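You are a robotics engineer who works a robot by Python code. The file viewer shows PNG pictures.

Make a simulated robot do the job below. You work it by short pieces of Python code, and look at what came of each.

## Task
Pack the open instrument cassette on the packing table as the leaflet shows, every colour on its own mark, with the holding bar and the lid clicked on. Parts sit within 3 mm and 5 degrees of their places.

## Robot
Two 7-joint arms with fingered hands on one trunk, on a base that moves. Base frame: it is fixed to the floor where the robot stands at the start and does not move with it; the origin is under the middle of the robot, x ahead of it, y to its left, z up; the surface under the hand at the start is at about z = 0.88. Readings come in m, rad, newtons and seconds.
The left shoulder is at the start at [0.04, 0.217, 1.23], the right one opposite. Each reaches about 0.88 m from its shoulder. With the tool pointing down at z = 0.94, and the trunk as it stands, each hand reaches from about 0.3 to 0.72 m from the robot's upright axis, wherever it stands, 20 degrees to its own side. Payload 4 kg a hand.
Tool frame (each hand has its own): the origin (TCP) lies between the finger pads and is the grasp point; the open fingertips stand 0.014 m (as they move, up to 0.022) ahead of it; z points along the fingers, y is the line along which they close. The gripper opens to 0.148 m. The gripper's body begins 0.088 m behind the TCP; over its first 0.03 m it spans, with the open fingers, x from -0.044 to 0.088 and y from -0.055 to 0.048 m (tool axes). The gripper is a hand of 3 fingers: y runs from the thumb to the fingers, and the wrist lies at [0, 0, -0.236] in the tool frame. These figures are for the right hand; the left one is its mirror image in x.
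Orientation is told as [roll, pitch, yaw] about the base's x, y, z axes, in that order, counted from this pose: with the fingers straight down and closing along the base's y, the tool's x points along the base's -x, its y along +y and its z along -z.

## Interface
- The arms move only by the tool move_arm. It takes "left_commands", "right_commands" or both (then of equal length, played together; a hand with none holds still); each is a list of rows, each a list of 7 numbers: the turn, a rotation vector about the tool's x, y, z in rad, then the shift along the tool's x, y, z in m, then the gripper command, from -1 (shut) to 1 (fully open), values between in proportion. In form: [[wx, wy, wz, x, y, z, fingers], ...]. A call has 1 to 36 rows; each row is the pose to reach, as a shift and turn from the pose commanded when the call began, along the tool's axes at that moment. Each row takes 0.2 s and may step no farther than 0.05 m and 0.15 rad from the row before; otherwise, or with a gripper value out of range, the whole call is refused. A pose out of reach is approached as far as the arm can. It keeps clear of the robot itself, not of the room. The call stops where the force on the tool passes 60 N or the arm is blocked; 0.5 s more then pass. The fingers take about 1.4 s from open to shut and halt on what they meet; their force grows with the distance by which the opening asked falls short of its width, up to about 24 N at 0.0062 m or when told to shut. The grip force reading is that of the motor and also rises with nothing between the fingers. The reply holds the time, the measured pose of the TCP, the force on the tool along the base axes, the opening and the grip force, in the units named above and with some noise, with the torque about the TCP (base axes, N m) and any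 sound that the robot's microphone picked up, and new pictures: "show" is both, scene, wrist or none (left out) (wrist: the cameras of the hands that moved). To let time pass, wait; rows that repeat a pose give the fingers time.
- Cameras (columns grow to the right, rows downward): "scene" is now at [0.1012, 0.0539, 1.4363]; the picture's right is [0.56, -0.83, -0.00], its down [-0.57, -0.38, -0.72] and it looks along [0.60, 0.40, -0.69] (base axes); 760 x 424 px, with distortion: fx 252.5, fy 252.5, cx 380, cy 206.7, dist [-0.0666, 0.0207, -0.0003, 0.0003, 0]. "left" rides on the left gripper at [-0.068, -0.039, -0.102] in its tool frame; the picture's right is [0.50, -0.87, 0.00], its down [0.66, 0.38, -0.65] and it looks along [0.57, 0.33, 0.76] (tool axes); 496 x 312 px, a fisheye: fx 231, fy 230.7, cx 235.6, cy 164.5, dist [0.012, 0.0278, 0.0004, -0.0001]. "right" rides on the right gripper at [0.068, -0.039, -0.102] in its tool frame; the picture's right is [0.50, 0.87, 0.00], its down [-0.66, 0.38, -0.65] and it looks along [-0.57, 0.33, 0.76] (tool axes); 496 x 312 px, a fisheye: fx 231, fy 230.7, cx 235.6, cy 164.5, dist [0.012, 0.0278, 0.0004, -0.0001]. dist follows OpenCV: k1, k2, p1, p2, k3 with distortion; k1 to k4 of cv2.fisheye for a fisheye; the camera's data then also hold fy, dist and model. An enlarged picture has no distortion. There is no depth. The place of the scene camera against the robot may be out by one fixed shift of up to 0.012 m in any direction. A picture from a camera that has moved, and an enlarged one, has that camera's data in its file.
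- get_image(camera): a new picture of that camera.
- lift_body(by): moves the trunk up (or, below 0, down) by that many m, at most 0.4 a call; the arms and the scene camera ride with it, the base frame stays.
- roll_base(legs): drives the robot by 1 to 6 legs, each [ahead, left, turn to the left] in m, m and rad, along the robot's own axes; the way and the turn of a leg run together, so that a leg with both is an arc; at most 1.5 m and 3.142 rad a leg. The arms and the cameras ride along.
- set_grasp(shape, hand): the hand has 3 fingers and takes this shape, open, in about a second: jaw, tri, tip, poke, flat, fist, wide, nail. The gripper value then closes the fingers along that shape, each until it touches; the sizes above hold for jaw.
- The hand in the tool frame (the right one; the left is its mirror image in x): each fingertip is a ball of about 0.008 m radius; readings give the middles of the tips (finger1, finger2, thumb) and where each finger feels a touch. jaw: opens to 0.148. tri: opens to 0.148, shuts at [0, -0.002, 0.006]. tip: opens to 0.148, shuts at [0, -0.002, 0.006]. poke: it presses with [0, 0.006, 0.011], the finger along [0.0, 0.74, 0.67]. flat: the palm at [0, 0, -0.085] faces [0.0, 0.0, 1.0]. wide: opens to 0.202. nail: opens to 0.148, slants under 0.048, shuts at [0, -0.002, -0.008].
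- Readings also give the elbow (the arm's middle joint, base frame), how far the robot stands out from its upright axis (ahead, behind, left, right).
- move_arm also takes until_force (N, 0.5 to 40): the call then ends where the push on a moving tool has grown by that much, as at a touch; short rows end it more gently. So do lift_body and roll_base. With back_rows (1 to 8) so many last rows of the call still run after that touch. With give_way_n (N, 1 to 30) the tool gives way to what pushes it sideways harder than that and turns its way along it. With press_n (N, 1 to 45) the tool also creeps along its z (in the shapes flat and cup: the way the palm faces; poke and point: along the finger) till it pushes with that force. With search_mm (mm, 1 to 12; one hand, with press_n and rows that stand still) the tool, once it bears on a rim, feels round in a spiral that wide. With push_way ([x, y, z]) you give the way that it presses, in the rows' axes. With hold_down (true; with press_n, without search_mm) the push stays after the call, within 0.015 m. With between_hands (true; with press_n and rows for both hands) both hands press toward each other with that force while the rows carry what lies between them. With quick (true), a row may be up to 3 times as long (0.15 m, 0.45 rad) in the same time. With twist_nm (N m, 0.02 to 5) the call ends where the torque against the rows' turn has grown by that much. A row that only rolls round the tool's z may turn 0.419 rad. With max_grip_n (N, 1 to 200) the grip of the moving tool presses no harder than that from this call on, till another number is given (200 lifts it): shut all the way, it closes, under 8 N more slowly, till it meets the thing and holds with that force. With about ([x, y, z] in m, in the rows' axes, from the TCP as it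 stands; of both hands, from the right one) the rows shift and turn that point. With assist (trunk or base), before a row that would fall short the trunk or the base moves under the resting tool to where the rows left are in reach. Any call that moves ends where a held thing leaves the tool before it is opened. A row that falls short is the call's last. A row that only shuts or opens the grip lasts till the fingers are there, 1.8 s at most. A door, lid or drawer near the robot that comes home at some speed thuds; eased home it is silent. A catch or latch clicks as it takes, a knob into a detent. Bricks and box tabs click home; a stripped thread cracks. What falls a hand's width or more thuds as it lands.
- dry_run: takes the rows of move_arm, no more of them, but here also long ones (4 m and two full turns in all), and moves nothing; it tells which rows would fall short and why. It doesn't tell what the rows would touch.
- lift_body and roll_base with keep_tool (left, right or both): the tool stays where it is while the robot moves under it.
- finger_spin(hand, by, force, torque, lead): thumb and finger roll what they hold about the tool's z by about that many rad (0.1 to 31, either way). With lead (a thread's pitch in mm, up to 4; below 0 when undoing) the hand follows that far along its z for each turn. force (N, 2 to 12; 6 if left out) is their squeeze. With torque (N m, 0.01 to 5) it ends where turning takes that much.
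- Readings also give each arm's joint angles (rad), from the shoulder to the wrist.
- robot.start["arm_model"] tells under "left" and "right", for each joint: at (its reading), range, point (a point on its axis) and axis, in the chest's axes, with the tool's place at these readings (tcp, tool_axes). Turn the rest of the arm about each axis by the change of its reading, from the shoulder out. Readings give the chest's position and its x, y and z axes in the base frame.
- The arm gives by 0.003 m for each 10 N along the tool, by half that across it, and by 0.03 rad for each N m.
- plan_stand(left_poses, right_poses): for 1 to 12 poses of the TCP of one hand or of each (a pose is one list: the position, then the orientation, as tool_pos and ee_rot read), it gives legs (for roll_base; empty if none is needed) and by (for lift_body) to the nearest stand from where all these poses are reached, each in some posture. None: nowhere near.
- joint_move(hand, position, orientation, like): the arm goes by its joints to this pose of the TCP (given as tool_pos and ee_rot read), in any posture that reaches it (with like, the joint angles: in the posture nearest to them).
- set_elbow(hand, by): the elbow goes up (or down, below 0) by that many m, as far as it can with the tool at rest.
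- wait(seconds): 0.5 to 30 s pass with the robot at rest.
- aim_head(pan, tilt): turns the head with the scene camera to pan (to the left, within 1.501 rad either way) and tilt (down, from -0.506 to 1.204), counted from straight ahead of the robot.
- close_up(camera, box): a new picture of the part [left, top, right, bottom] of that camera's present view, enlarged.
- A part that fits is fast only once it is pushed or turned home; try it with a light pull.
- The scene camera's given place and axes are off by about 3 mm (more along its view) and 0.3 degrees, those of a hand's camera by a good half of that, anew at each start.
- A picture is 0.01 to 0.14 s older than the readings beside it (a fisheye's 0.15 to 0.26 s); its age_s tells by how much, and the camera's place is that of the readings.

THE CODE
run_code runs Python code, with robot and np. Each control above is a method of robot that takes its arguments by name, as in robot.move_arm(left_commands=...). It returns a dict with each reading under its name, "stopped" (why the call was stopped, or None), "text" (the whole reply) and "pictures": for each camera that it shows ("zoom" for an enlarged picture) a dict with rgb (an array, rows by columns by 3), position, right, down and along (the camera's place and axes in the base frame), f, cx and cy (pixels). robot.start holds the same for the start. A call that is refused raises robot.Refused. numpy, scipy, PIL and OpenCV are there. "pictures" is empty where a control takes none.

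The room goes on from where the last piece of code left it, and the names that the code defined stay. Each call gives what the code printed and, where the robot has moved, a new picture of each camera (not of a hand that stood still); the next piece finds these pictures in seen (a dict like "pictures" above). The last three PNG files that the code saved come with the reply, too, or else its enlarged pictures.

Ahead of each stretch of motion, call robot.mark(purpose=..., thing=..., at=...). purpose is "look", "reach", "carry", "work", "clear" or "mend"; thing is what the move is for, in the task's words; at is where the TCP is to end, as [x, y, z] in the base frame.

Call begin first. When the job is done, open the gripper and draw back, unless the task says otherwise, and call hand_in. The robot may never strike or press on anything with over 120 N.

Request:
begin()

```text
The code runs in /workdir/runs/start0.
time_s: 0.0
left_tool_pos: [0.3726, 0.5079, 1.2014]
left_ee_rot: [0.0, 0.001, -0.001]
left_wrist_force: [0.0, -0.4, 0.1]
left_wrist_torque: [-0.01, 0.01, 0.02]
left_width: 0.1476
left_finger_force: 0.1
left_shape: jaw
left_fingertips: [[-0.071, 0.0411, 0.0063], [0.0716, 0.0404, 0.0065], [-0.0003, -0.082, 0.0062]]
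left_joint angles: [-0.086, 2.175, 0.105, 1.651, -1.555, 1.843, -2.028]
left_elbow: [0.0888, 0.5131, 1.4376]
right_tool_pos: [0.4512, 0.0478, 1.2123]
right_ee_rot: [0.001, 0.0, -0.001]
right_wrist_force: [0.1, 0.2, -0.4]
right_wrist_torque: [-0.02, -0.02, 0.03]
right_width: 0.1478
right_finger_force: 0.1
right_shape: jaw
right_fingertips: [[0.0713, 0.041, 0.0061], [-0.0717, 0.0411, 0.0062], [0.0003, -0.0823, 0.0058]]
right_joint angles: [2.086, 0.084, -1.595, 1.415, 2.761, -2.047, 0.466]
right_elbow: [0.359, -0.218, 1.4094]
trunk travel left (down, up): [-0.4, 0.106]
robot x, y, heading: [0.0004, 0.0027, -0.003]
stands out: [0.533, 0.276, 0.593, 0.281]
chest position: [0.005, 0.0029, 1.2297]
chest axes: [[1.0, 0.0, -0.0037], [0.0, 1.0, -0.0022], [0.0037, 0.0022, 1.0]]
head pan, tilt: [0.59, 0.757]
at 0 s; pictures: scene, right, left
```

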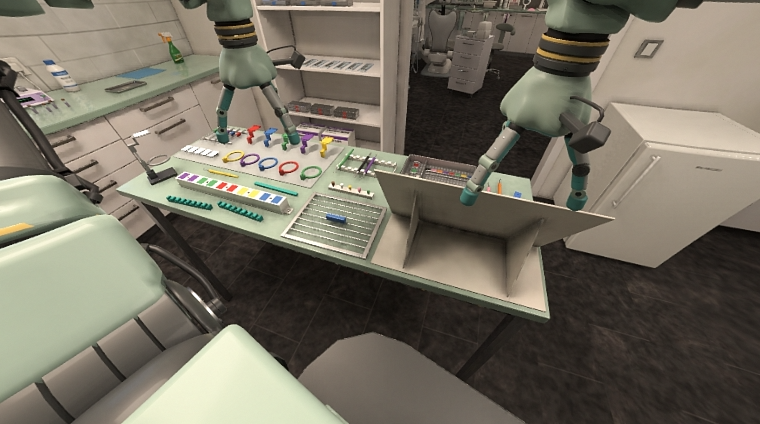

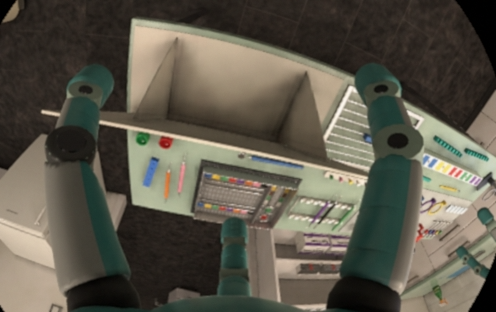

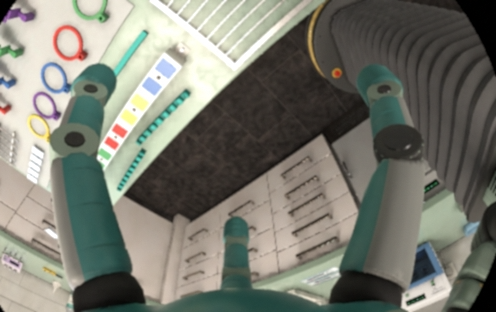

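```python
import json, cv2
from PIL import Image
print({k:v for k,v in robot.start.items() if k not in ('pictures','text')})
for k,p in robot.start['pictures'].items():
    print(k,{a:b for a,b in p.items() if a!='rgb'})
r=robot.close_up(camera='scene',box=[150,110,350,230])
Image.fromarray(r['pictures']['zoom']['rgb']).save('a.png')
print({a:b for a,b in r['pictures']['zoom'].items() if a!='rgb'}, r['pictures']['zoom']['rgb'].shape)
r=robot.close_up(camera='scene',box=[270,140,450,270])
Image.fromarray(r['pictures']['zoom']['rgb']).save('b.png')
r=robot.close_up(camera='right',box=[120,110,380,260])
Image.fromarray(r['pictures']['zoom']['rgb']).save('c.png')
```

```text
{'stopped': None, 'time_s': 0.0, 'left_tool_pos': [0.3726, 0.5079, 1.2014], 'left_ee_rot': [0.0, 0.001, -0.001], 'left_wrist_force': [0.0, -0.4, 0.1], 'left_wrist_torque': [-0.01, 0.01, 0.02], 'left_width': 0.1476, 'left_finger_force': 0.1, 'left_shape': 'jaw', 'left_fingertips': [[-0.071, 0.0411, 0.0063], [0.0716, 0.0404, 0.0065], [-0.0003, -0.082, 0.0062]], 'left_joint angles': [-0.086, 2.175, 0.105, 1.651, -1.555, 1.843, -2.028], 'left_elbow': [0.0888, 0.5131, 1.4376], 'right_tool_pos': [0.4512, 0.0478, 1.2123], 'right_ee_rot': [0.001, 0.0, -0.001], 'right_wrist_force': [0.1, 0.2, -0.4], 'right_wrist_torque': [-0.02, -0.02, 0.03], 'right_width': 0.1478, 'right_finger_force': 0.1, 'right_shape': 'jaw', 'right_fingertips': [[0.0713, 0.041, 0.0061], [-0.0717, 0.0411, 0.0062], [0.0003, -0.0823, 0.0058]], 'right_joint angles': [2.086, 0.084, -1.595, 1.415, 2.761, -2.047, 0.466], 'right_elbow': [0.359, -0.218, 1.4094], 'trunk travel left (down, up)': [-0.4, 0.106], 'robot x, y, heading': [0.0004, 0.0027, -0.003], 'stands out': [0.533, 0.276, 0.593, 0.281], 'chest position': [0.005, 0.0029, 1.2297], 'chest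 axes': [[1.0, 0.0, -0.0037], [0.0, 1.0, -0.0022], [0.0037, 0.0022, 1.0]], 'head pan, tilt': [0.59, 0.757], 'arm_model': {'left': {'at': [-0.08587, 2.17503, 0.1042, 1.65108, -1.55509, 1.84377, -2.02807], 'range': [[-1.15192, 2.96706], [-0.40143, 2.56563], [-2.56563, 2.56563], [0.03491, 2.51327], [-2.86234, 2.86234], [-2.86234, 2.86234], [-3.00197, 3.00197]], 'point': [[0.0354, 0.1437, 0.0013], [0.0354, 0.2139, 0.0014], [0.0405, 0.3039, 0.0637], [0.0824, 0.5122, 0.209], [0.1744, 0.5256, 0.2223], [0.3616, 0.502, 0.2144], [0.362, 0.5022, 0.1594]], 'axis': [[0.0, -1.0, -0.0022], [0.9966, 0.0002, -0.082], [-0.0466, -0.8217, -0.5681], [0.0366, 0.5669, -0.823], [-0.9913, 0.1249, 0.0419], [-0.3857, 0.7752, 0.5002], [-0.0065, -0.0033, 1.0]], 'slides': [False, False, False, False, False, False, False], 'tcp': [0.3631, 0.5028, -0.0213], 'tool_axes': [[-1.0, -0.0002, -0.0065], [-0.0003, 1.0, 0.0033], [0.0065, 0.0033, -1.0]]}, 'right': {'at': [2.08584, 0.08447, -1.59453, 1.41511, 2.76041, -2.04779, 0.46653], 'range': [[-1.15192, 2.96706], [-0.40143, 2.56563], [-2.56563, 2.56563], [0.03491, 2.51327], [-2.86234, 2.86234], [-2.86234, 2.86234], [-3.00197, 3.00197]], 'point': [[0.0354, -0.1491, 0.0006], [0.0354, -0.2192, 0.0005], [0.1302, -0.2286, 0.0546], [0.354, -0.2205, 0.1816], [0.3987, -0.1414, 0.205], [0.4399, 0.042, 0.2238], [0.4403, 0.0422, 0.1688]], 'axis': [[0.0, -1.0, -0.0022], [0.4958, 0.0019, -0.8684], [0.8653, -0.0855, 0.4939], [-0.494, 0.0217, 0.8692], [0.2182, 0.9708, 0.0998], [0.7773, 0.3911, -0.4928], [0.0074, 0.0042, -1.0]], 'slides': [False, False, False, False, False, False, False], 'tcp': [0.4417, 0.0429, -0.0118], 'tool_axes': [[-1.0, 0.0007, -0.0074], [0.0006, 1.0, 0.0042], [0.0074, 0.0042, -1.0]]}}}
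scene {'position': array([0.1012, 0.0539, 1.4363]), 'right': array([ 5.569e-01, -8.306e-01, -3.000e-04]), 'down': array([-0.5732, -0.3841, -0.7238]), 'along': array([ 0.6011,  0.4032, -0.69  ]), 'f': 252.5, 'cx': 380.0, 'cy': 206.7, 'fy': 252.5, 'dist': array([-0.0666,  0.0207, -0.0003,  0.0003,  0.    ]), 'model': 'radial', 'age_s': 0.05}
right {'position': array([0.382 , 0.0085, 1.316 ]), 'right': array([-0.4993,  0.8664, -0.001 ]), 'down': array([0.656 , 0.3789, 0.6528]), 'along': array([ 0.5659,  0.3253, -0.7576]), 'f': 231.0, 'cx': 235.6, 'cy': 164.5, 'fy': 230.7, 'dist': array([ 0.012 ,  0.0278,  0.0004, -0.0001]), 'model': 'fisheye', 'age_s': 0.222}
left {'position': array([0.4404, 0.4687, 1.3037]), 'right': array([-0.5002, -0.8659,  0.0013]), 'down': array([-0.6546,  0.3791,  0.654 ]), 'along': array([-0.5668,  0.3263, -0.7564]), 'f': 231.0, 'cx': 235.6, 'cy': 164.5, 'fy': 230.7, 'dist': array([ 0.012 ,  0.0278,  0.0004, -0.0001]), 'model': 'fisheye', 'age_s': 0.205}
{'position': array([0.1012, 0.0539, 1.4363]), 'right': array([ 5.569e-01, -8.306e-01, -3.000e-04]), 'down': array([-0.5732, -0.3841, -0.7238]), 'along': array([ 0.6011,  0.4032, -0.69  ]), 'f': 845.1, 'cx': 834.8, 'cy': 339.4, 'age_s': 0.05} (422, 760, 3)
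at 0 s; pictures: a.png, b.png, c.png
```

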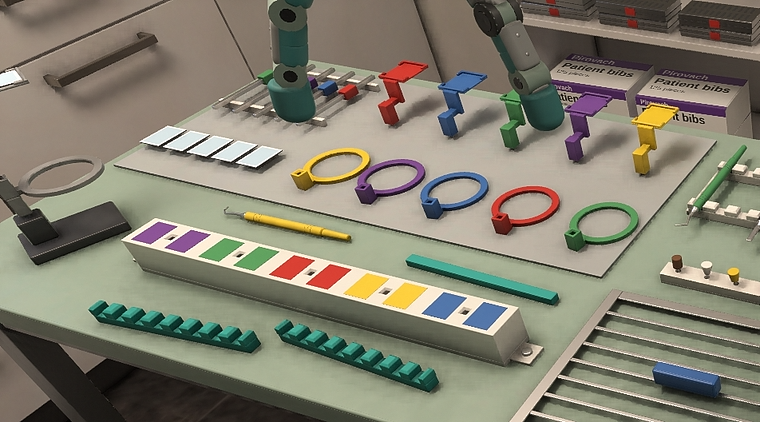

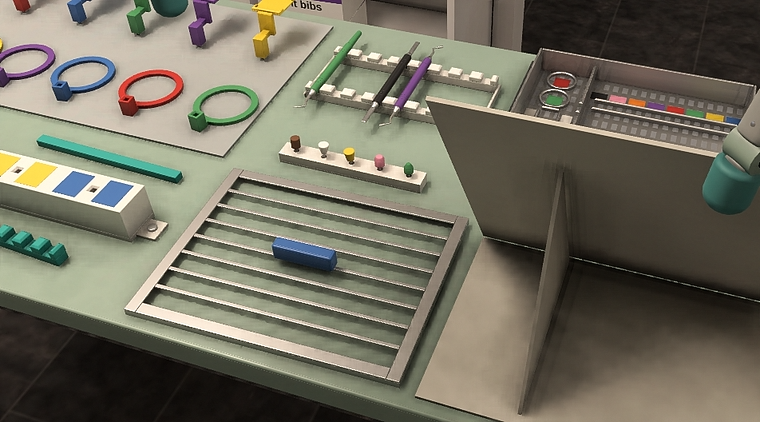

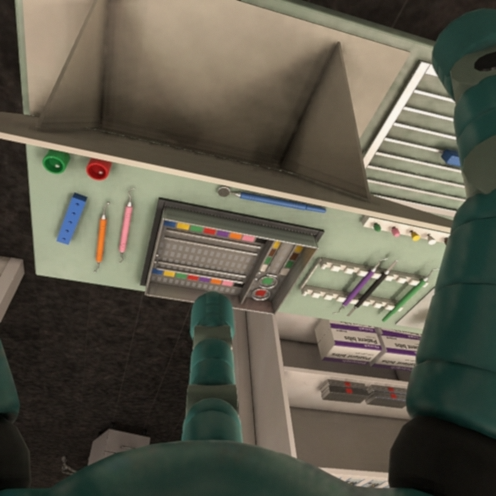

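```python
from scipy.spatial.transform import Rotation as Rot
def ray(p,u,v):
    f=p['f']; fy=p.get('fy',f)
    K=np.array([[f,0,p['cx']],[0,fy,p['cy']],[0,0,1.]])
    pt=np.array([[[u,v]]],dtype=np.float64)
    m=p.get('model')
    if m=='fisheye':
        x,y=(u-p['cx'])/f,(v-p['cy'])/fy
        td=np.hypot(x,y); k=p['dist']; t=td
        for _ in range(30):
            t=t-(t*(1+k[0]*t**2+k[1]*t**4+k[2]*t**6+k[3]*t**8)-td)/(1+3*k[0]*t**2+5*k[1]*t**4+7*k[2]*t**6+9*k[3]*t**8)
        s=np.sin(t)/td if td>1e-9 else 1
        d=np.array([x*s,y*s,np.cos(t)])
    elif m=='radial':
        n=cv2.undistortPointsIter(pt,K,np.array(p['dist'],float),None,None,(cv2.TERM_CRITERIA_COUNT|cv2.TERM_CRITERIA_EPS,100,1e-10))[0,0]
        d=np.array([n[0],n[1],1.])
    else:
        d=np.array([(u-p['cx'])/f,(v-p['cy'])/fy,1.])
    d=d[0]*np.array(p['right'])+d[1]*np.array(p['down'])+d[2]*np.array(p['along'])
    return np.array(p['position'],float),d/np.linalg.norm(d)
def bp(p,u,v,z):
    o,d=ray(p,u,v); return o+d*(z-o[2])/d[2]
def proj(p,X):
    X=np.atleast_2d(np.array(X,float))-np.array(p['position'])
    c=np.stack([X@np.array(p['right']),X@np.array(p['down']),X@np.array(p['along'])],1)
    f=p['f']; fy=p.get('fy',f); m=p.get('model')
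    if m=='fisheye':
        r=np.hypot(c[:,0],c[:,1]); t=np.arctan2(r,c[:,2]); k=p['dist']
        td=t*(1+k[0]*t**2+k[1]*t**4+k[2]*t**6+k[3]*t**8)
        x=c[:,0]/np.maximum(r,1e-12)*td; y=c[:,1]/np.maximum(r,1e-12)*td
    else:
        x=c[:,0]/c[:,2]; y=c[:,1]/c[:,2]
        if m=='radial':
            k1,k2,p1,p2,k3=p['dist']; r2=x*x+y*y; q=1+k1*r2+k2*r2**2+k3*r2**3
            x,y=x*q+2*p1*x*y+p2*(r2+2*x*x), y*q+p1*(r2+2*y*y)+2*p2*x*y
    return np.stack([f*x+p['cx'],fy*y+p['cy']],1)
def tri(obs):
    A=np.zeros((3,3));b=np.zeros(3);rs=[]
    for p,u,v in obs:
        o,d=ray(p,u,v);M=np.eye(3)-np.outer(d,d);A+=M;b+=M@o;rs.append((o,M))
    X=np.linalg.solve(A,b)
    return X,[round(float(np.linalg.norm(M@(X-o))),4) for o,M in rs]
np.set_printoptions(precision=4,suppress=True,linewidth=160)
S0=robot.start['pictures']['scene'];R0=robot.start['pictures']['right'];L0=robot.start['pictures']['left']
print(tri([(S0,549,318),(R0,132,19)]))
print(tri([(S0,336,218),(L0,0,0)]))
for n,(u,v) in dict(nl=(117,189),nr=(549,318),fr=(530,179),fl=(210,132),lid=(336,222),cas=(440,172)).items():
    print(n,bp(S0,u,v,0.88),bp(S0,u,v,0.80))
for n,(u,v) in dict(nr=(132,19),fr=(132,204)).items():
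    print(n,bp(R0,u,v,0.88),bp(R0,u,v,0.80))
Image.fromarray(S0['rgb']).resize((1520,848),Image.LANCZOS).save('a.png')
```

```text
(array([ 0.4951, -0.1399,  0.8834]), [0.0046, 0.0046])
(array([-1.1053, -1.3112,  3.2831]), [0.0171, 0.0171])
nl [0.129  1.2279 0.88  ] [0.133  1.3968 0.8   ]
nr [ 0.4963 -0.1362  0.88  ] [ 0.5531 -0.1635  0.8   ]
fr [1.0178 0.0008 0.88  ] [ 1.1496 -0.0069  0.8   ]
fl [0.5626 1.3572 0.88  ] [0.6289 1.5446 0.8   ]
lid [0.4567 0.4518 0.88  ] [0.5078 0.509  0.8   ]
cas [0.8677 0.297  0.88  ] [0.978 0.332 0.8  ]
nr [ 0.4965 -0.1459  0.88  ] [ 0.5176 -0.1742  0.8   ]
fr [ 1.0183 -0.008   0.88  ] [ 1.135 -0.011  0.8  ]
at 0 s; pictures: a.png
```

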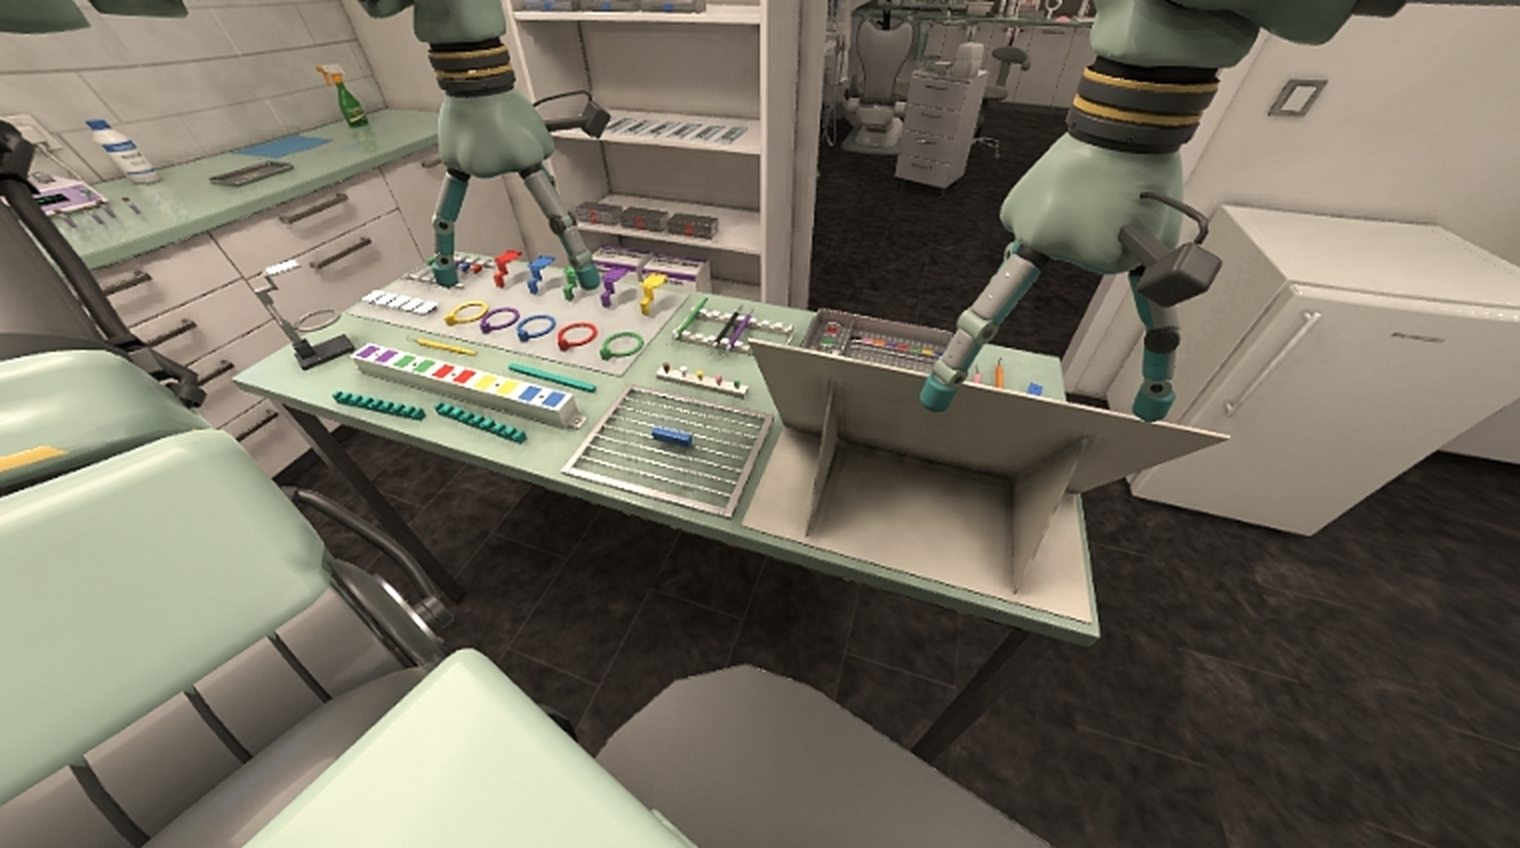

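```python
for n,(u,v,z) in dict(fr1=(1133/2,490/2,0),fr2=(1310/2,533/2,0),fr3=(1520/2,362/2,0),wallb=(1440/2,450/2,0),wallb2=(1519/2,463/2,0),doorR=(1085/2,400/2,0),cab=(265/2,480/2,0),leg=(465/2,598/2,0)).items():
    print(n,bp(S0,u,v,z))
for z in (0.8,0.85,0.9):
  print(z,[bp(S0,u/2,v/2,z) for u,v in [(1295,287),(1225,207),(1435,226)]])
Image.fromarray(R0['rgb']).resize((1488,936),Image.LANCZOS).save('a.png')
Image.fromarray(L0['rgb']).resize((1488,936),Image.LANCZOS).save('b.png')
# top-down at table height
def ortho(p,cx,cy,ang,w,h,res,z):
    xs=(np.arange(int(w/res))*res-w/2); ys=(h/2-np.arange(int(h/res))*res)
    X,Y=np.meshgrid(xs,ys); c,s=np.cos(ang),np.sin(ang)
    P=np.stack([cx+c*X-s*Y,cy+s*X+c*Y,np.full_like(X,z)],-1).reshape(-1,3)
    uv=proj(p,P).astype(np.float32)
    dd=(P-np.array(p['position'])); dd=dd@np.array(p['along'])/np.linalg.norm(dd,axis=1)
    uv[dd<(0.05 if p.get('model')=='fisheye' else 0.35)]=-10
    uv=uv.reshape(X.shape+(2,))
    return cv2.remap(np.ascontiguousarray(p['rgb']),uv[...,0],uv[...,1],cv2.INTER_CUBIC)
im=ortho(S0,1.2,0,0,4,4,0.004,0.0)
for k in range(-2,5):
    cv2.line(im,(int((k*1.0-1.2+2)/0.004),0),(int((k*1.0-1.2+2)/0.004),1000),(255,0,0),1)
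    cv2.line(im,(0,int((2-k*1.0)/0.004)),(1000,int((2-k*1.0)/0.004)),(255,0,0),1)
Image.fromarray(im).save('c.png')
```

```text
fr1 [ 1.7739 -0.466   0.    ]
fr2 [ 1.9095 -1.012   0.    ]
fr3 [ 3.6819 -1.9444  0.    ]
wallb [ 2.6916 -1.4908 -0.    ]
wallb2 [ 2.7522 -1.6988  0.    ]
doorR [ 2.2088 -0.2339  0.    ]
cab [0.0059 2.2454 0.    ]
leg [0.1761 1.1857 0.    ]
0.8 [array([ 1.85 , -0.484,  0.8  ]), array([ 2.4214, -0.3396,  0.8   ]), array([ 2.5977, -0.8983,  0.8   ])]
0.85 [array([ 1.7125, -0.4418,  0.85  ]), array([ 2.2391, -0.3087,  0.85  ]), array([ 2.4015, -0.8234,  0.85  ])]
0.9 [array([ 1.5751, -0.3995,  0.9   ]), array([ 2.0568, -0.2778,  0.9   ]), array([ 2.2054, -0.7486,  0.9   ])]
at 0 s; pictures: a.png, b.png, c.png
```

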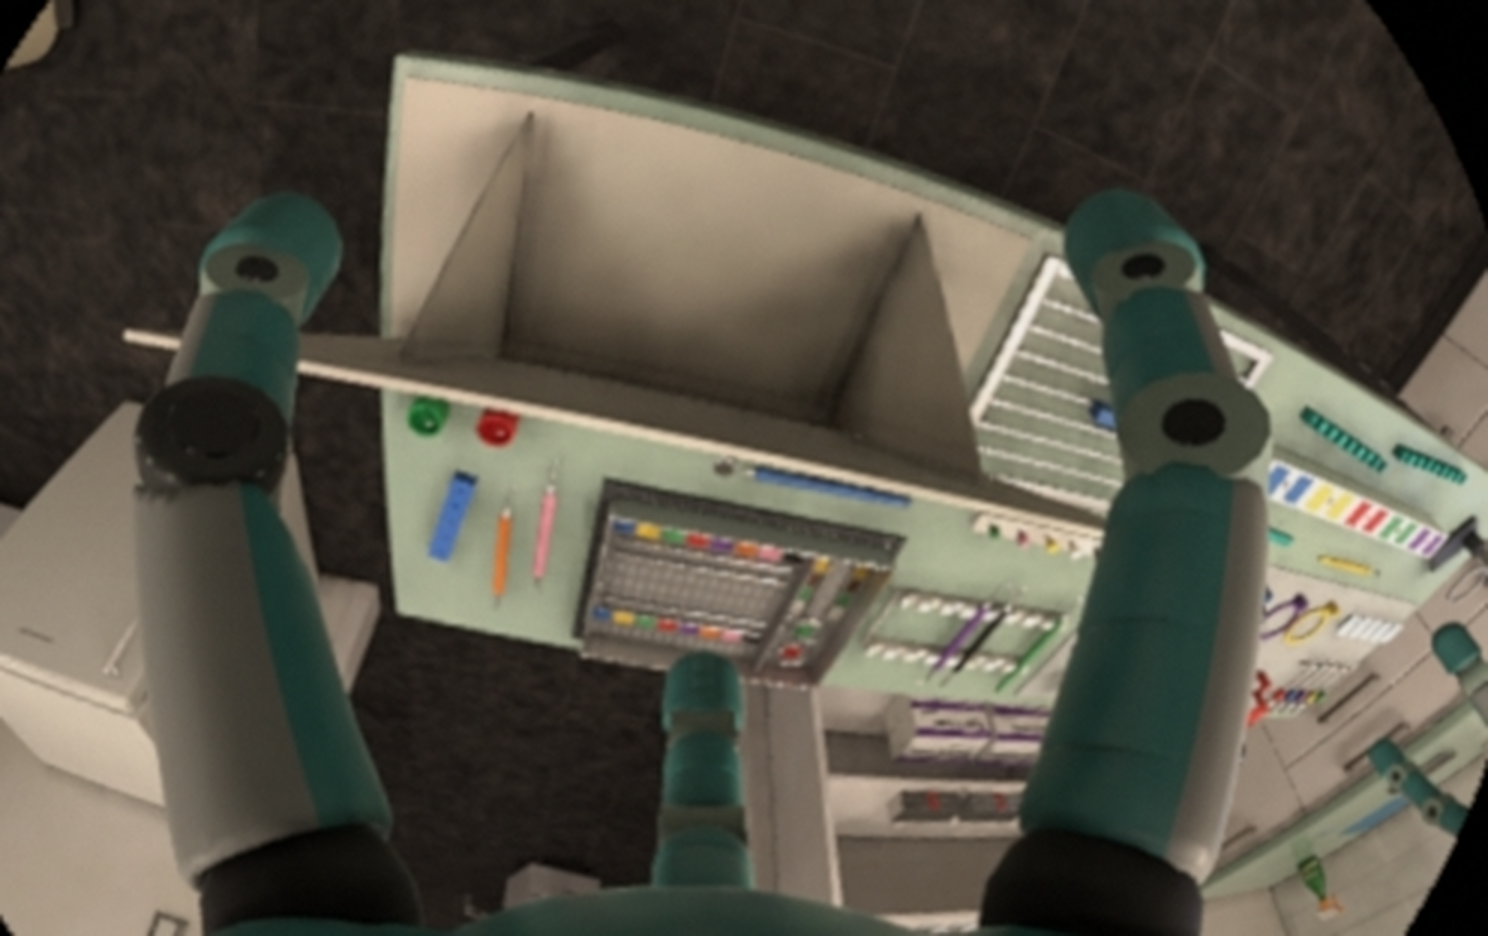

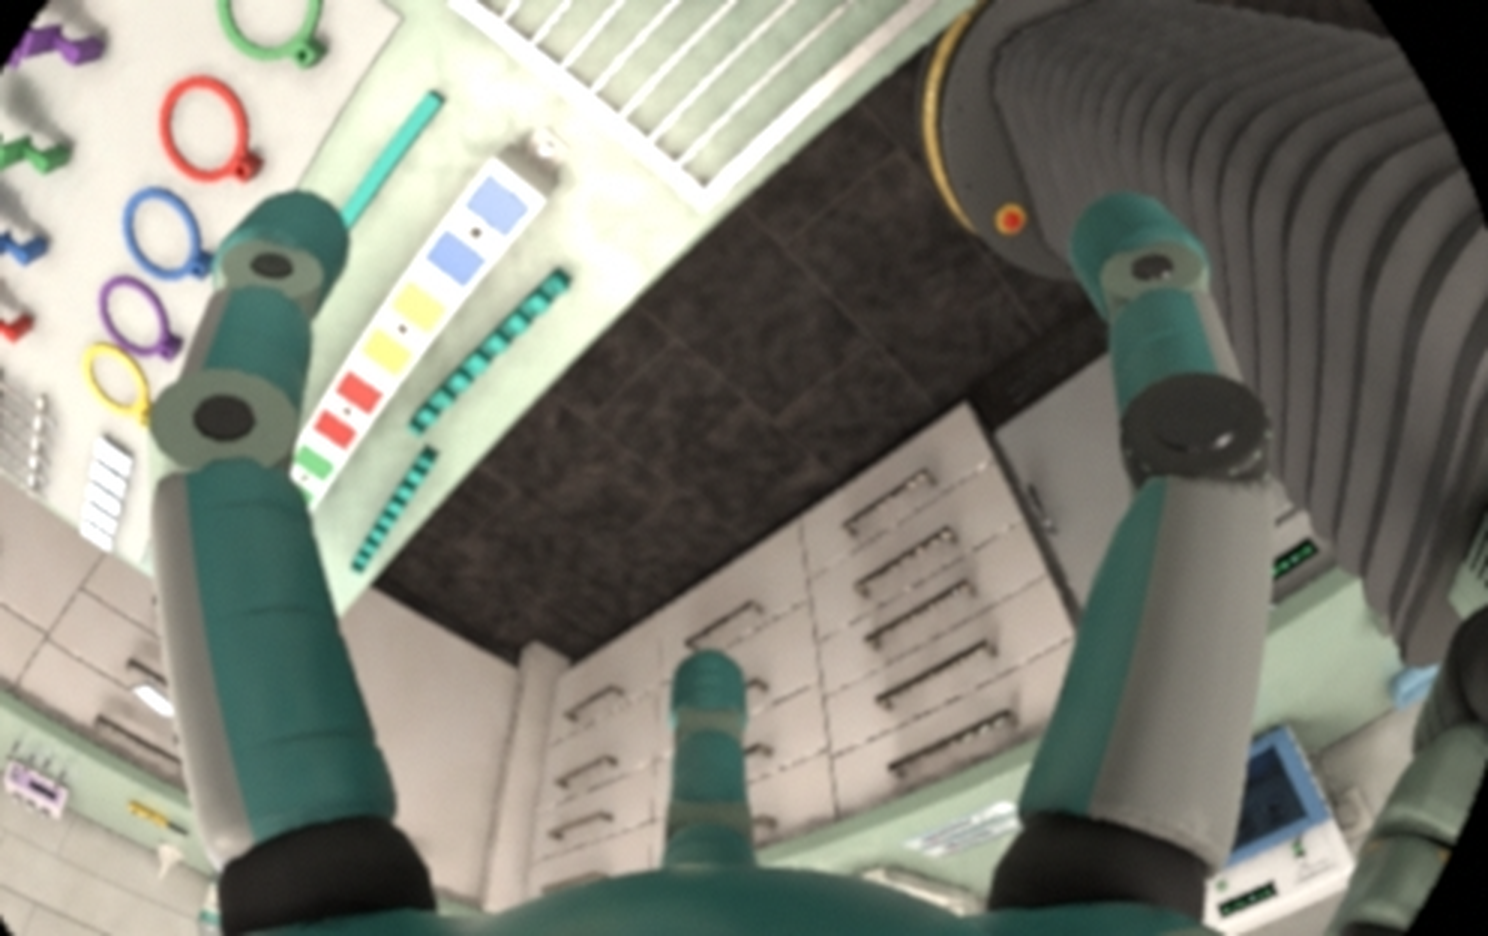

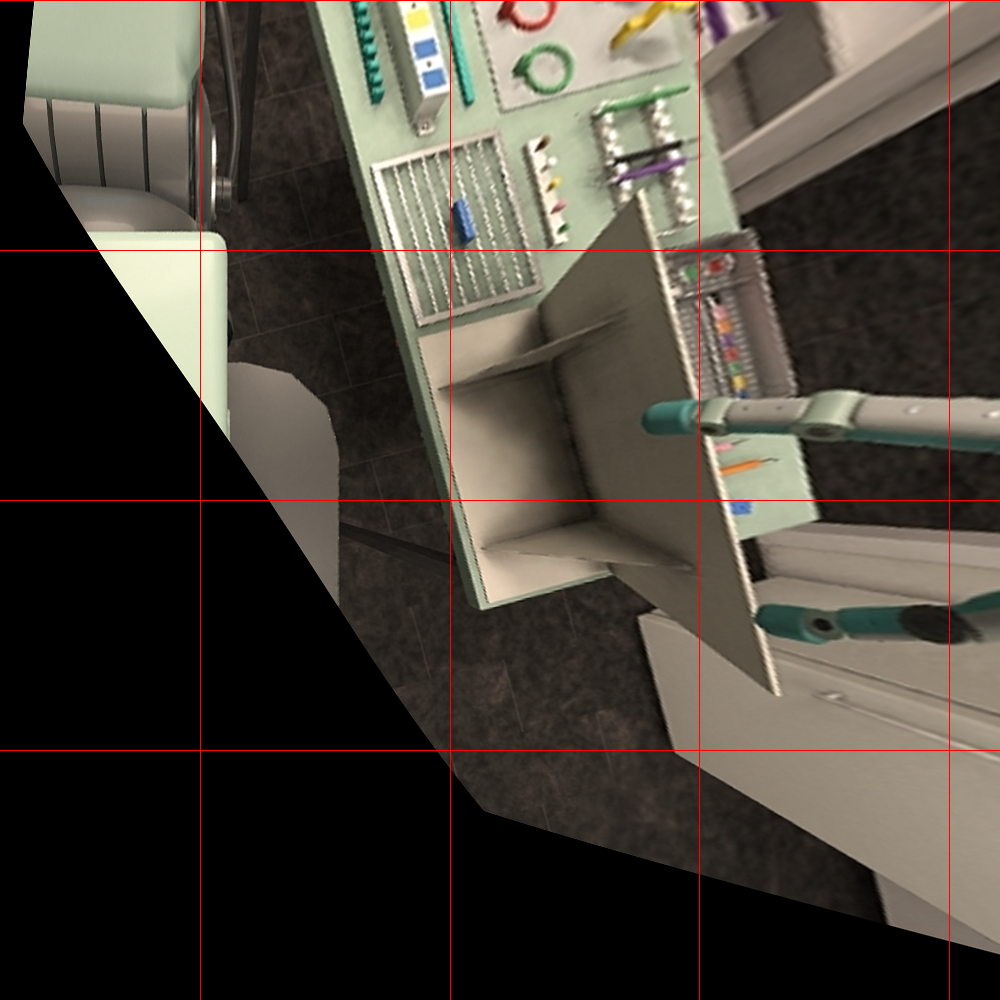

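```python
print(tri([(S0,1228/2,437/2),(R0,125/3,335/3)]))
robot.mark(purpose='look',thing='floor on the way round the packing table',at=[0.4512,0.0478,1.2123])
r=robot.aim_head(pan=-0.85,tilt=0.75)
S1=r['pictures']['scene']
print(r['text'])
Image.fromarray(S1['rgb']).resize((1520,848),Image.LANCZOS).save('a.png')
```

```text
(array([ 0.531 , -0.1102,  1.1585]), [0.003, 0.003])
time_s: 2.0
left_tool_pos: [0.3727, 0.5077, 1.2012]
left_ee_rot: [0.0, 0.001, -0.001]
left_wrist_force: [-0.3, 0.5, 0.0]
left_wrist_torque: [0.03, 0.0, -0.02]
left_width: 0.1476
left_finger_force: 0.0
left_shape: jaw
left_fingertips: [[-0.071, 0.0411, 0.0063], [0.0716, 0.0404, 0.0065], [-0.0003, -0.082, 0.0062]]
left_joint angles: [-0.087, 2.175, 0.105, 1.651, -1.553, 1.845, -2.028]
left_elbow: [0.0888, 0.5131, 1.4376]
right_tool_pos: [0.451, 0.0481, 1.212]
right_ee_rot: [-0.001, 0.002, -0.001]
right_wrist_force: [-0.3, 0.4, -0.6]
right_wrist_torque: [0.02, -0.02, 0.0]
right_width: 0.1478
right_finger_force: 0.0
right_shape: jaw
right_fingertips: [[0.0713, 0.041, 0.0061], [-0.0717, 0.0411, 0.0062], [0.0003, -0.0823, 0.0058]]
right_joint angles: [2.086, 0.084, -1.595, 1.414, 2.761, -2.049, 0.468]
right_elbow: [0.359, -0.218, 1.4094]
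trunk travel left (down, up): [-0.4, 0.106]
robot x, y, heading: [0.0004, 0.0027, -0.003]
stands out: [0.533, 0.276, 0.593, 0.281]
chest position: [0.005, 0.0028, 1.2297]
chest axes: [[1.0, 0.0, -0.0038], [0.0, 1.0, -0.0021], [0.0038, 0.0021, 1.0]]
head pan, tilt: [-0.85, 0.752]
at 2 s; pictures: scene, a.png
```

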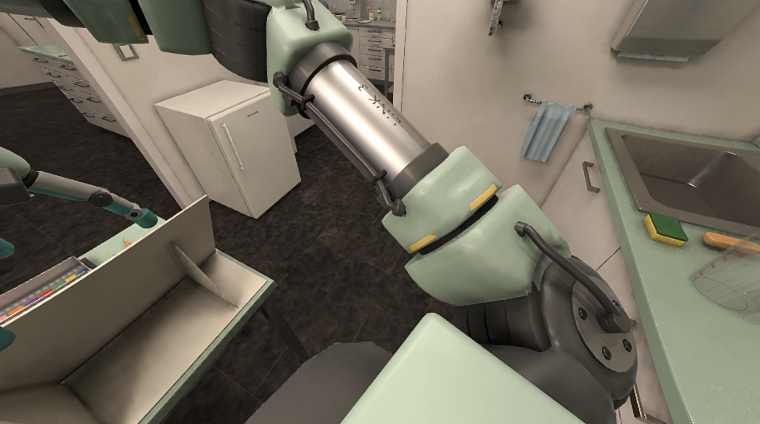

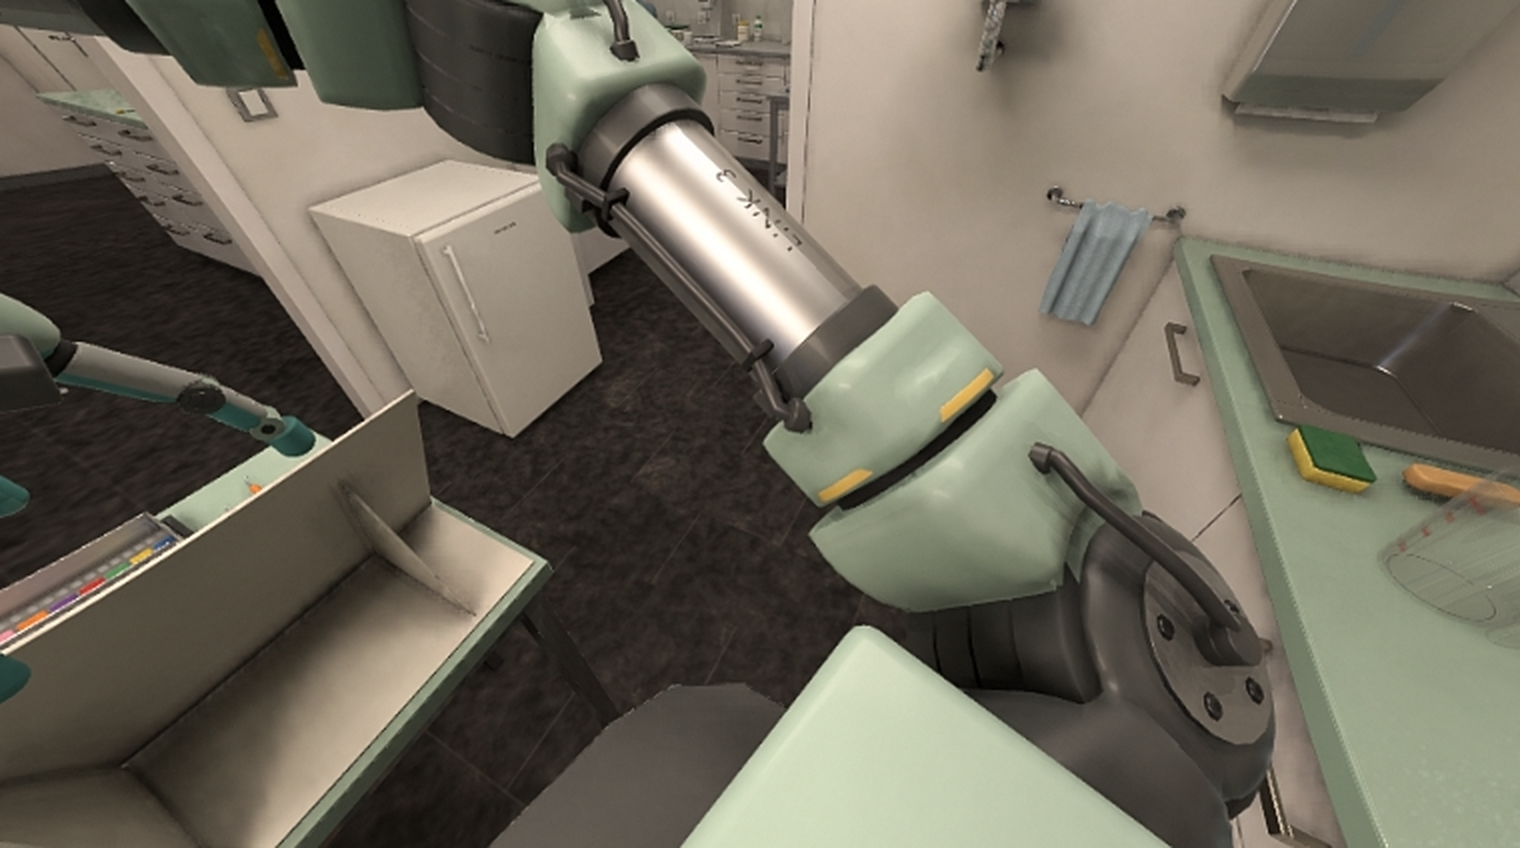

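```python
A0=np.radians(14.8)
def ds(P): 
    P=np.array(P);return np.array([P[0]*np.cos(A0)+P[1]*np.sin(A0),-P[0]*np.sin(A0)+P[1]*np.cos(A0)])
def xy(d,s): return np.array([d*np.cos(A0)-s*np.sin(A0),d*np.sin(A0)+s*np.cos(A0)])
for n,(u,v,z) in dict(tab=(550,565,.88),fr1=(511,437,0),fr2=(602,362,0),frb=(420,397,0),cnt1=(1177,240,.9),cnt2=(1345,845,.9),wall=(1085,412,0.3),wall0=(1085,412,0.0),wall2=(875,595,0),door=(595,305,0),doorR=(365,415,0)).items():
    P=bp(S1,u/2,v/2,z);print(n,P,ds(P))
for n,(u,v,z) in dict(nl=(117,189,.88),nr=(549,318,.88),fr=(530,179,.88),fl=(210,132,.88),lid=(336,222,.88),cas=(440,172,.9),fr1=(1133/2,490/2,0),fr2=(1310/2,533/2,0),doorR=(1085/2,400/2,0)).items():
    P=bp(S0,u,v,z);print(n,P,ds(P))
# shelf: triangulate
for n,o in dict(box1=[(S0,600/2,213/2),(R0,935/3,803/3)],box2=[(S0,690/2,225/2),(R0,935/3,803/3)],boxb=[(S0,706/2,266/2),(R0,892/3,700/3)], doorRb=[(S0,1085/2,400/2),(R0,378/3,612/3)]).items():
    X,e=tri(o);print(n,X,e,ds(X))
for u,v in [(745,690),(780,690),(815,690)]:
    for z in (0,):
        P=bp(R0,u/3,v/3,z);print(P,ds(P))
# left door frame line
for (u,v),(u2,v2) in [((792,300),(800,0)),((762,290),(760,0))]:
    for a,b in [(u,v),(u2,v2)]:
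        o,d=ray(S0,a/2,b/2);print('S0',ds(o),ds(d)/ds(d)[0])
for a,b in [(745,700),(752,880),(820,700),(838,890)]:
    o,d=ray(R0,a/3,b/3);print('R0',ds(o),ds(d)/ds(d)[0])
```

```text
tab [ 0.4898 -0.1361  0.88  ] [ 0.4388 -0.2567]
fr1 [ 1.7499 -0.455   0.    ] [ 1.5757 -0.8869]
fr2 [ 1.882  -0.9951  0.    ] [ 1.5654 -1.4428]
frb [ 2.2877 -0.3047  0.    ] [ 2.1339 -0.879 ]
cnt1 [ 0.0791 -1.7348  0.9   ] [-0.3667 -1.6975]
cnt2 [-0.2515 -0.4254  0.9   ] [-0.3518 -0.347 ]
wall [ 0.0608 -1.7187  0.3   ] [-0.3802 -1.6772]
wall0 [ 0.0542 -2.1548  0.    ] [-0.498  -2.0971]
wall2 [ 0.3    -0.8478  0.    ] [ 0.0735 -0.8963]
door [ 2.338  -1.2747  0.    ] [ 1.9348 -1.8296]
doorR [ 2.3513 -0.0932  0.    ] [ 2.2495 -0.6907]
nl [0.129  1.2279 0.88  ] [0.4384 1.1542]
nr [ 0.4963 -0.1362  0.88  ] [ 0.4451 -0.2585]
fr [1.0178 0.0008 0.88  ] [ 0.9842 -0.2592]
fl [0.5626 1.3572 0.88  ] [0.8906 1.1684]
lid [0.4567 0.4518 0.88  ] [0.557  0.3202]
cas [0.8402 0.2883 0.9   ] [0.886  0.0641]
fr1 [ 1.7739 -0.466   0.    ] [ 1.596  -0.9037]
fr2 [ 1.9095 -1.012   0.    ] [ 1.5876 -1.4662]
doorR [ 2.2088 -0.2339  0.    ] [ 2.0757 -0.7903]
box1 [-3.4642 -4.4744  3.6411] [0.0268, 0.0268] [-4.4922 -3.441 ]
box2 [1.4902 1.3035 0.6447] [0.0067, 0.0067] [1.7737 0.8796]
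boxb [1.1994 0.9456 0.6488] [0.0663, 0.0663] [1.4012 0.6079]
doorRb [0.435  0.0076 1.2447] [0.0298, 0.0298] [ 0.4225 -0.1037]
[2.0734 1.1336 0.    ] [2.2942 0.5663]
[2.0154 1.2401 0.    ] [2.2654 0.6842]
[1.9584 1.3492 0.    ] [2.2381 0.8042]
S0 [0.1116 0.0263] [1.     0.2663]
S0 [0.1116 0.0263] [1.     0.2765]
S0 [0.1116 0.0263] [1.     0.3403]
S0 [0.1116 0.0263] [1.     0.3453]
R0 [ 0.3715 -0.0894] [1.     0.3403]
R0 [ 0.3715 -0.0894] [1.     0.3411]
R0 [ 0.3715 -0.0894] [1.     0.4865]
R0 [ 0.3715 -0.0894] [1.     0.4823]
at 2 s; pictures: none, as the robot has not moved
```

```python
RREF=np.diag([-1.,1,-1])
def Rm(rpy): return Rot.from_euler('xyz',rpy).as_matrix()@RREF
def rpy(R): return Rot.from_matrix(R@RREF.T).as_euler('xyz')
ST={}
def upd(r):
    for k,v in r.items():
        if k not in('pictures','text'): ST[k]=v
    return r
upd(robot.start); upd(r)
GR={'left':1.0,'right':1.0}
def pose(h): return np.array(ST[h+'_tool_pos']),Rm(ST[h+'_ee_rot'])
def brief(r,hs=('left','right')):
    s='t=%.1f stopped=%s'%(r['time_s'],r['stopped'])
    for h in hs:
        s+='\n %s pos %s rot %s F %s T %s w %.4f gf %.1f'%(h,r[h+'_tool_pos'],r[h+'_ee_rot'],r[h+'_wrist_force'],r[h+'_wrist_torque'],r[h+'_width'],r[h+'_finger_force'])
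    print(s)
def relrow(p0,R0_,p,R,g):
    return list(map(float,Rot.from_matrix(R0_.T@R).as_rotvec()))+list(map(float,R0_.T@(np.array(p)-p0)))+[float(g)]
def interp(p0,Ra,g0,wps,step=0.045,astep=0.135):
    out=[];p,R,g=np.array(p0),Ra,g0
    for w in wps:
        p1,R1,g1=np.array(w[0],float),w[1],w[2]
        st=w[3] if len(w)>3 else step
        rv=Rot.from_matrix(R.T@R1).as_rotvec()
        n=max(1,int(np.ceil(np.linalg.norm(p1-p)/st-1e-6)),int(np.ceil(np.linalg.norm(rv)/astep)))
        for i in range(1,n+1):
            t=i/n; out.append((p+(p1-p)*t,R@Rot.from_rotvec(rv*t).as_matrix(),g+(g1-g)*t))
        p,R,g=p1,R1,g1
    return out
p0,R0_=pose('right')
path=interp(p0,R0_,1,[([0.44,0.0,1.26],Rm([0,0,0]),1),([0.38,-0.36,1.27],Rm([0,0,0]),1)])
rows=[relrow(p0,R0_,*q) for q in path]
d=robot.dry_run(right_commands=rows);print(d['text'])
def legs_for(wps,x,y,h):
    legs=[]
    for (X,Y,H) in wps:
        dx,dy=X-x,Y-y; a=np.cos(h)*dx+np.sin(h)*dy; l=-np.sin(h)*dx+np.cos(h)*dy; t=H-h
        if abs(t)>1e-6:
            M=np.array([[np.sin(t),-(1-np.cos(t))],[1-np.cos(t),np.sin(t)]])/t
            a,l=np.linalg.solve(M,[a,l])
        legs.append([float(a),float(l),float(t)]); x,y,h=X,Y,H
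    return legs
def sim_legs(legs,x,y,h,n=6):
    out=[]
    for a,l,t in legs:
        for i in range(n*20):
            hh=h+t/(n*20)/2
            x+=(np.cos(hh)*a-np.sin(hh)*l)/(n*20);y+=(np.sin(hh)*a+np.cos(hh)*l)/(n*20);h+=t/(n*20)
            if i%20==19: out.append((x,y,h))
    return out
wps=[(0.07,-0.40,5),(0.70,-0.72,90),(1.36,-0.36,170),(1.36,0.08,180)]
wps=[tuple(xy(d_,s_))+(np.radians(a)+A0,) for d_,s_,a in wps]
legs=legs_for(wps,*ST['robot x, y, heading']);print(np.array(legs))
for q in sim_legs(legs,*ST['robot x, y, heading']):
    d_,s_=ds(q); dt=np.hypot(max(0.44-d_,0,d_-0.985),max(-0.26-s_,0)); df=np.hypot(max(1.57-d_,0),max(s_+0.88,0))
    print('%.2f %.2f %.0f  table %.2f fridge %.2f counter %.2f'%(d_,s_,np.degrees(q[2]-A0),dt,df,d_+0.36))
```

```text
right hand would fall short: row 2, 3, 4, 5, 6, 7, 8, 9, 10, 11 (row 2: joint 5 at its end (1 is at the shoulder); short by 0.015 m and 0.0 rad; another posture of the arm reaches the last pose; with assist the robot looks for a place from which the rows are in reach)
right fingertips at the last pose, as now bent (base frame): [[0.307, -0.32, 1.265], [0.449, -0.32, 1.265], [0.378, -0.443, 1.265]]
[[ 0.1042 -0.397   0.3486]
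 [ 0.2083 -0.7473  1.4835]
 [-0.1612 -0.8004  1.3963]
 [ 0.0384 -0.4389  0.1745]]
0.00 -0.07 -12  table 0.44 fridge 1.77 counter 0.36
0.01 -0.13 -8  table 0.43 fridge 1.73 counter 0.37
0.02 -0.20 -5  table 0.42 fridge 1.69 counter 0.38
0.03 -0.27 -2  table 0.41 fridge 1.66 counter 0.39
0.05 -0.33 2  table 0.40 fridge 1.62 counter 0.41
0.07 -0.40 5  table 0.40 fridge 1.57 counter 0.43
0.13 -0.51 19  table 0.40 fridge 1.49 counter 0.49
0.22 -0.61 33  table 0.42 fridge 1.38 counter 0.58
0.32 -0.68 47  table 0.44 fridge 1.26 counter 0.68
0.44 -0.73 62  table 0.47 fridge 1.14 counter 0.80
0.57 -0.74 76  table 0.48 fridge 1.01 counter 0.93
0.70 -0.72 90  table 0.46 fridge 0.88 counter 1.06
0.84 -0.73 103  table 0.47 fridge 0.75 counter 1.20
0.97 -0.71 117  table 0.45 fridge 0.62 counter 1.33
1.10 -0.66 130  table 0.42 fridge 0.52 counter 1.46
1.21 -0.58 143  table 0.39 fridge 0.47 counter 1.57
1.30 -0.48 157  table 0.38 fridge 0.48 counter 1.66
1.36 -0.36 170  table 0.39 fridge 0.56 counter 1.72
1.37 -0.29 172  table 0.38 fridge 0.63 counter 1.73
1.37 -0.21 173  table 0.38 fridge 0.70 counter 1.73
1.37 -0.14 175  table 0.38 fridge 0.77 counter 1.73
1.37 -0.07 177  table 0.38 fridge 0.84 counter 1.73
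1.37 0.01 178  table 0.38 fridge 0.91 counter 1.73
1.36 0.08 180  table 0.38 fridge 0.98 counter 1.72
at 2 s; pictures: scene
```

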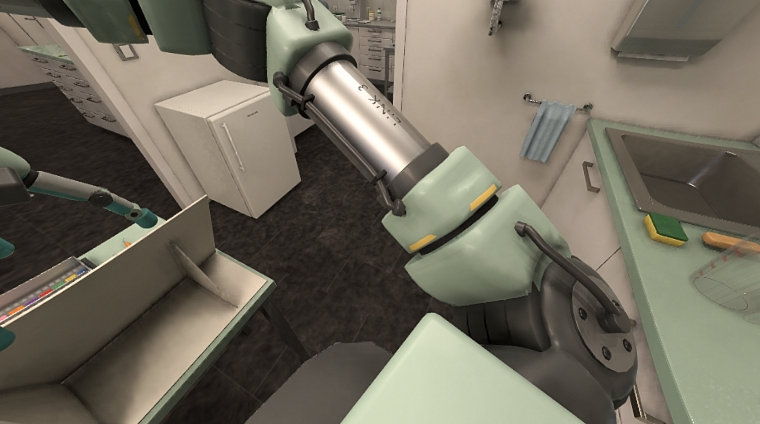

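```python
from scipy.optimize import least_squares
AM=robot.start['arm_model']
def fk(h,q,pts=False):
    m=AM[h];R=np.eye(3);t=np.zeros(3);P=[]
    for i in range(7):
        a=np.array(m['axis'][i]);a=a/np.linalg.norm(a);p=np.array(m['point'][i])
        P.append(R@p+t)
        Ri=Rot.from_rotvec(a*(q[i]-m['at'][i])).as_matrix()
        t=R@(p-Ri@p)+t;R=R@Ri
    out=R@np.array(m['tcp'])+t,R@np.array(m['tool_axes']).T
    return out+(P,) if pts else out
for h in('left','right'):
    p,R=fk(h,ST[h+'_joint angles']);C=np.array(ST['chest axes']).T
    print(np.array(ST['chest position'])+C@p,rpy(C@R))
def ik(h,p,R,q0,w=0.02,qref=None):
    rg=np.array(AM[h]['range']);mid=rg.mean(1);half=(rg[:,1]-rg[:,0])/2
    def f(q):
        pp,RR=fk(h,q)
        return np.r_[(pp-p)*10,Rot.from_matrix(RR@R.T).as_rotvec()*2,w*((q-mid)/half)**3 if qref is None else w*(q-qref)]
    s=least_squares(f,np.clip(q0,rg[:,0]+1e-3,rg[:,1]-1e-3),bounds=(rg[:,0],rg[:,1]),max_nfev=60)
    e=f(s.x);return s.x,np.linalg.norm(e[:3])/10,np.linalg.norm(e[3:6])/2,np.min(np.minimum(s.x-rg[:,0],rg[:,1]-s.x))
rng=np.random.default_rng(0)
def allik(h,p,R,n=16):
    rg=np.array(AM[h]['range']);sol=[]
    for i in range(n):
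        q,e1,e2,m=ik(h,p,R,rng.uniform(rg[:,0],rg[:,1]))
        if e1<0.002 and e2<0.01 and not any(np.abs(q-s[0]).max()<0.3 for s in sol): sol.append((q,m))
    return sorted(sol,key=lambda s:-s[1])
for p in ([0.45,-0.1,-0.33],[0.38,-0.36,0.03]):
    print(p)
    for q,m in allik('right',np.array(p),Rm([0,0,0])): print(q,round(m,2),fk('right',q,True)[2][3])
```

```text
[0.3679 0.5048 1.2058] [-0.0014 -0.0011  0.0006]
[0.4468 0.0456 1.2162] [ 0.0012 -0.0036 -0.0023]
[0.45, -0.1, -0.33]
[ 1.3791  0.4902 -1.6231  1.8454  1.9296 -1.79    0.3552] 0.67 [ 0.3656 -0.3646 -0.0642]
[ 1.4366  0.4856 -1.7035  1.8453 -2.2556  1.7035  2.4318] 0.57 [ 0.369  -0.3632 -0.0476]
[ 0.8742  0.3376 -0.8934  1.8455  2.8207  2.8623  1.3998] 0.0 [ 0.3186 -0.3176 -0.2103]
[0.38, -0.36, 0.03]
[ 2.4685  1.0296 -1.9204  1.7781 -1.9857  2.4516  1.3808] 0.41 [ 0.1752 -0.5181  0.16  ]
[-0.335   2.2514  0.6809  1.7782 -1.5736  2.0326  1.4732] 0.31 [ 0.1371 -0.4916  0.2235]
[ 2.4747 -0.3862  1.9295  1.7783  0.1967  1.7834 -0.1787] 0.02 [ 0.2585 -0.1084  0.2692]
[ 2.0219 -0.4014  1.2841  1.7782 -1.1641 -2.4437 -2.1599] 0.0 [ 0.3438 -0.1034  0.161 ]
[ 2.0217 -0.4014  1.284   1.7783  0.0938  2.4437 -0.9022] 0.0 [ 0.3439 -0.1034  0.161 ]
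at 2 s; pictures: none, as the robot has not moved
```

```python
fin=xy(1.36,0.08);hd=np.pi+A0
robot.mark(purpose='reach',thing='front of the packing table, where the leaflet and the cassette face',at=[float(fin[0]+0.45*np.cos(hd)-0.045*np.sin(hd)),float(fin[1]+0.45*np.sin(hd)+0.045*np.cos(hd)),1.27])
r=upd(robot.lift_body(by=0.06));brief(r)
r=upd(robot.aim_head(pan=0.0,tilt=0.75))
r=upd(robot.roll_base(legs=legs));print(r['text'])
S2=r['pictures']['scene']
print(ds(ST['robot x, y, heading']),np.degrees(ST['robot x, y, heading'][2]-A0))
Image.fromarray(S2['rgb']).resize((1520,848),Image.LANCZOS).save('a.png')
```

```text
t=3.4 stopped=None
 left pos [0.3724, 0.5087, 1.2607] rot [0.0, 0.003, -0.001] F [0.3, 0.1, -0.6] T [-0.01, 0.01, -0.01] w 0.1476 gf 0.1
 right pos [0.4512, 0.0485, 1.2714] rot [-0.001, 0.002, -0.003] F [0.4, -1.3, 0.3] T [-0.01, 0.01, 0.0] w 0.1478 gf 0.0
time_s: 17.7
left_tool_pos: [1.0586, -0.1695, 1.2604]
left_ee_rot: [-0.006, 0.001, -2.851]
left_wrist_force: [0.2, 0.3, 0.4]
left_wrist_torque: [0.06, -0.02, -0.01]
left_width: 0.1476
left_finger_force: 0.1
left_shape: jaw
left_fingertips: [[-0.071, 0.0411, 0.0063], [0.0716, 0.0404, 0.0065], [-0.0003, -0.082, 0.0062]]
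left_joint angles: [-0.086, 2.171, 0.103, 1.649, -1.557, 1.847, -2.032]
left_elbow: [1.3296, -0.0933, 1.4938]
right_tool_pos: [0.8515, 0.247, 1.2735]
right_ee_rot: [-0.006, -0.001, -2.849]
right_wrist_force: [0.3, -0.5, -0.8]
right_wrist_torque: [0.0, 0.02, 0.02]
right_width: 0.1478
right_finger_force: 0.1
right_shape: jaw
right_fingertips: [[0.0713, 0.041, 0.0061], [-0.0717, 0.0411, 0.0062], [0.0003, -0.0823, 0.0058]]
right_joint angles: [2.086, 0.082, -1.595, 1.414, 2.761, -2.049, 0.468]
right_elbow: [0.859, 0.5301, 1.4722]
trunk travel left (down, up): [-0.46, 0.045]
robot x, y, heading: [1.2662, 0.4252, -2.852]
stands out: [0.533, 0.276, 0.598, 0.277]
chest position: [1.2642, 0.4206, 1.2903]
chest axes: [[-0.9579, -0.2871, -0.0034], [0.2871, -0.9579, -0.0047], [-0.0019, -0.0055, 1.0]]
head pan, tilt: [0.0, 0.752]
cut short: leg 2, 3
[1.3328 0.0876] -178.20756317131077
at 18 s; pictures: scene, right, left, a.png
```

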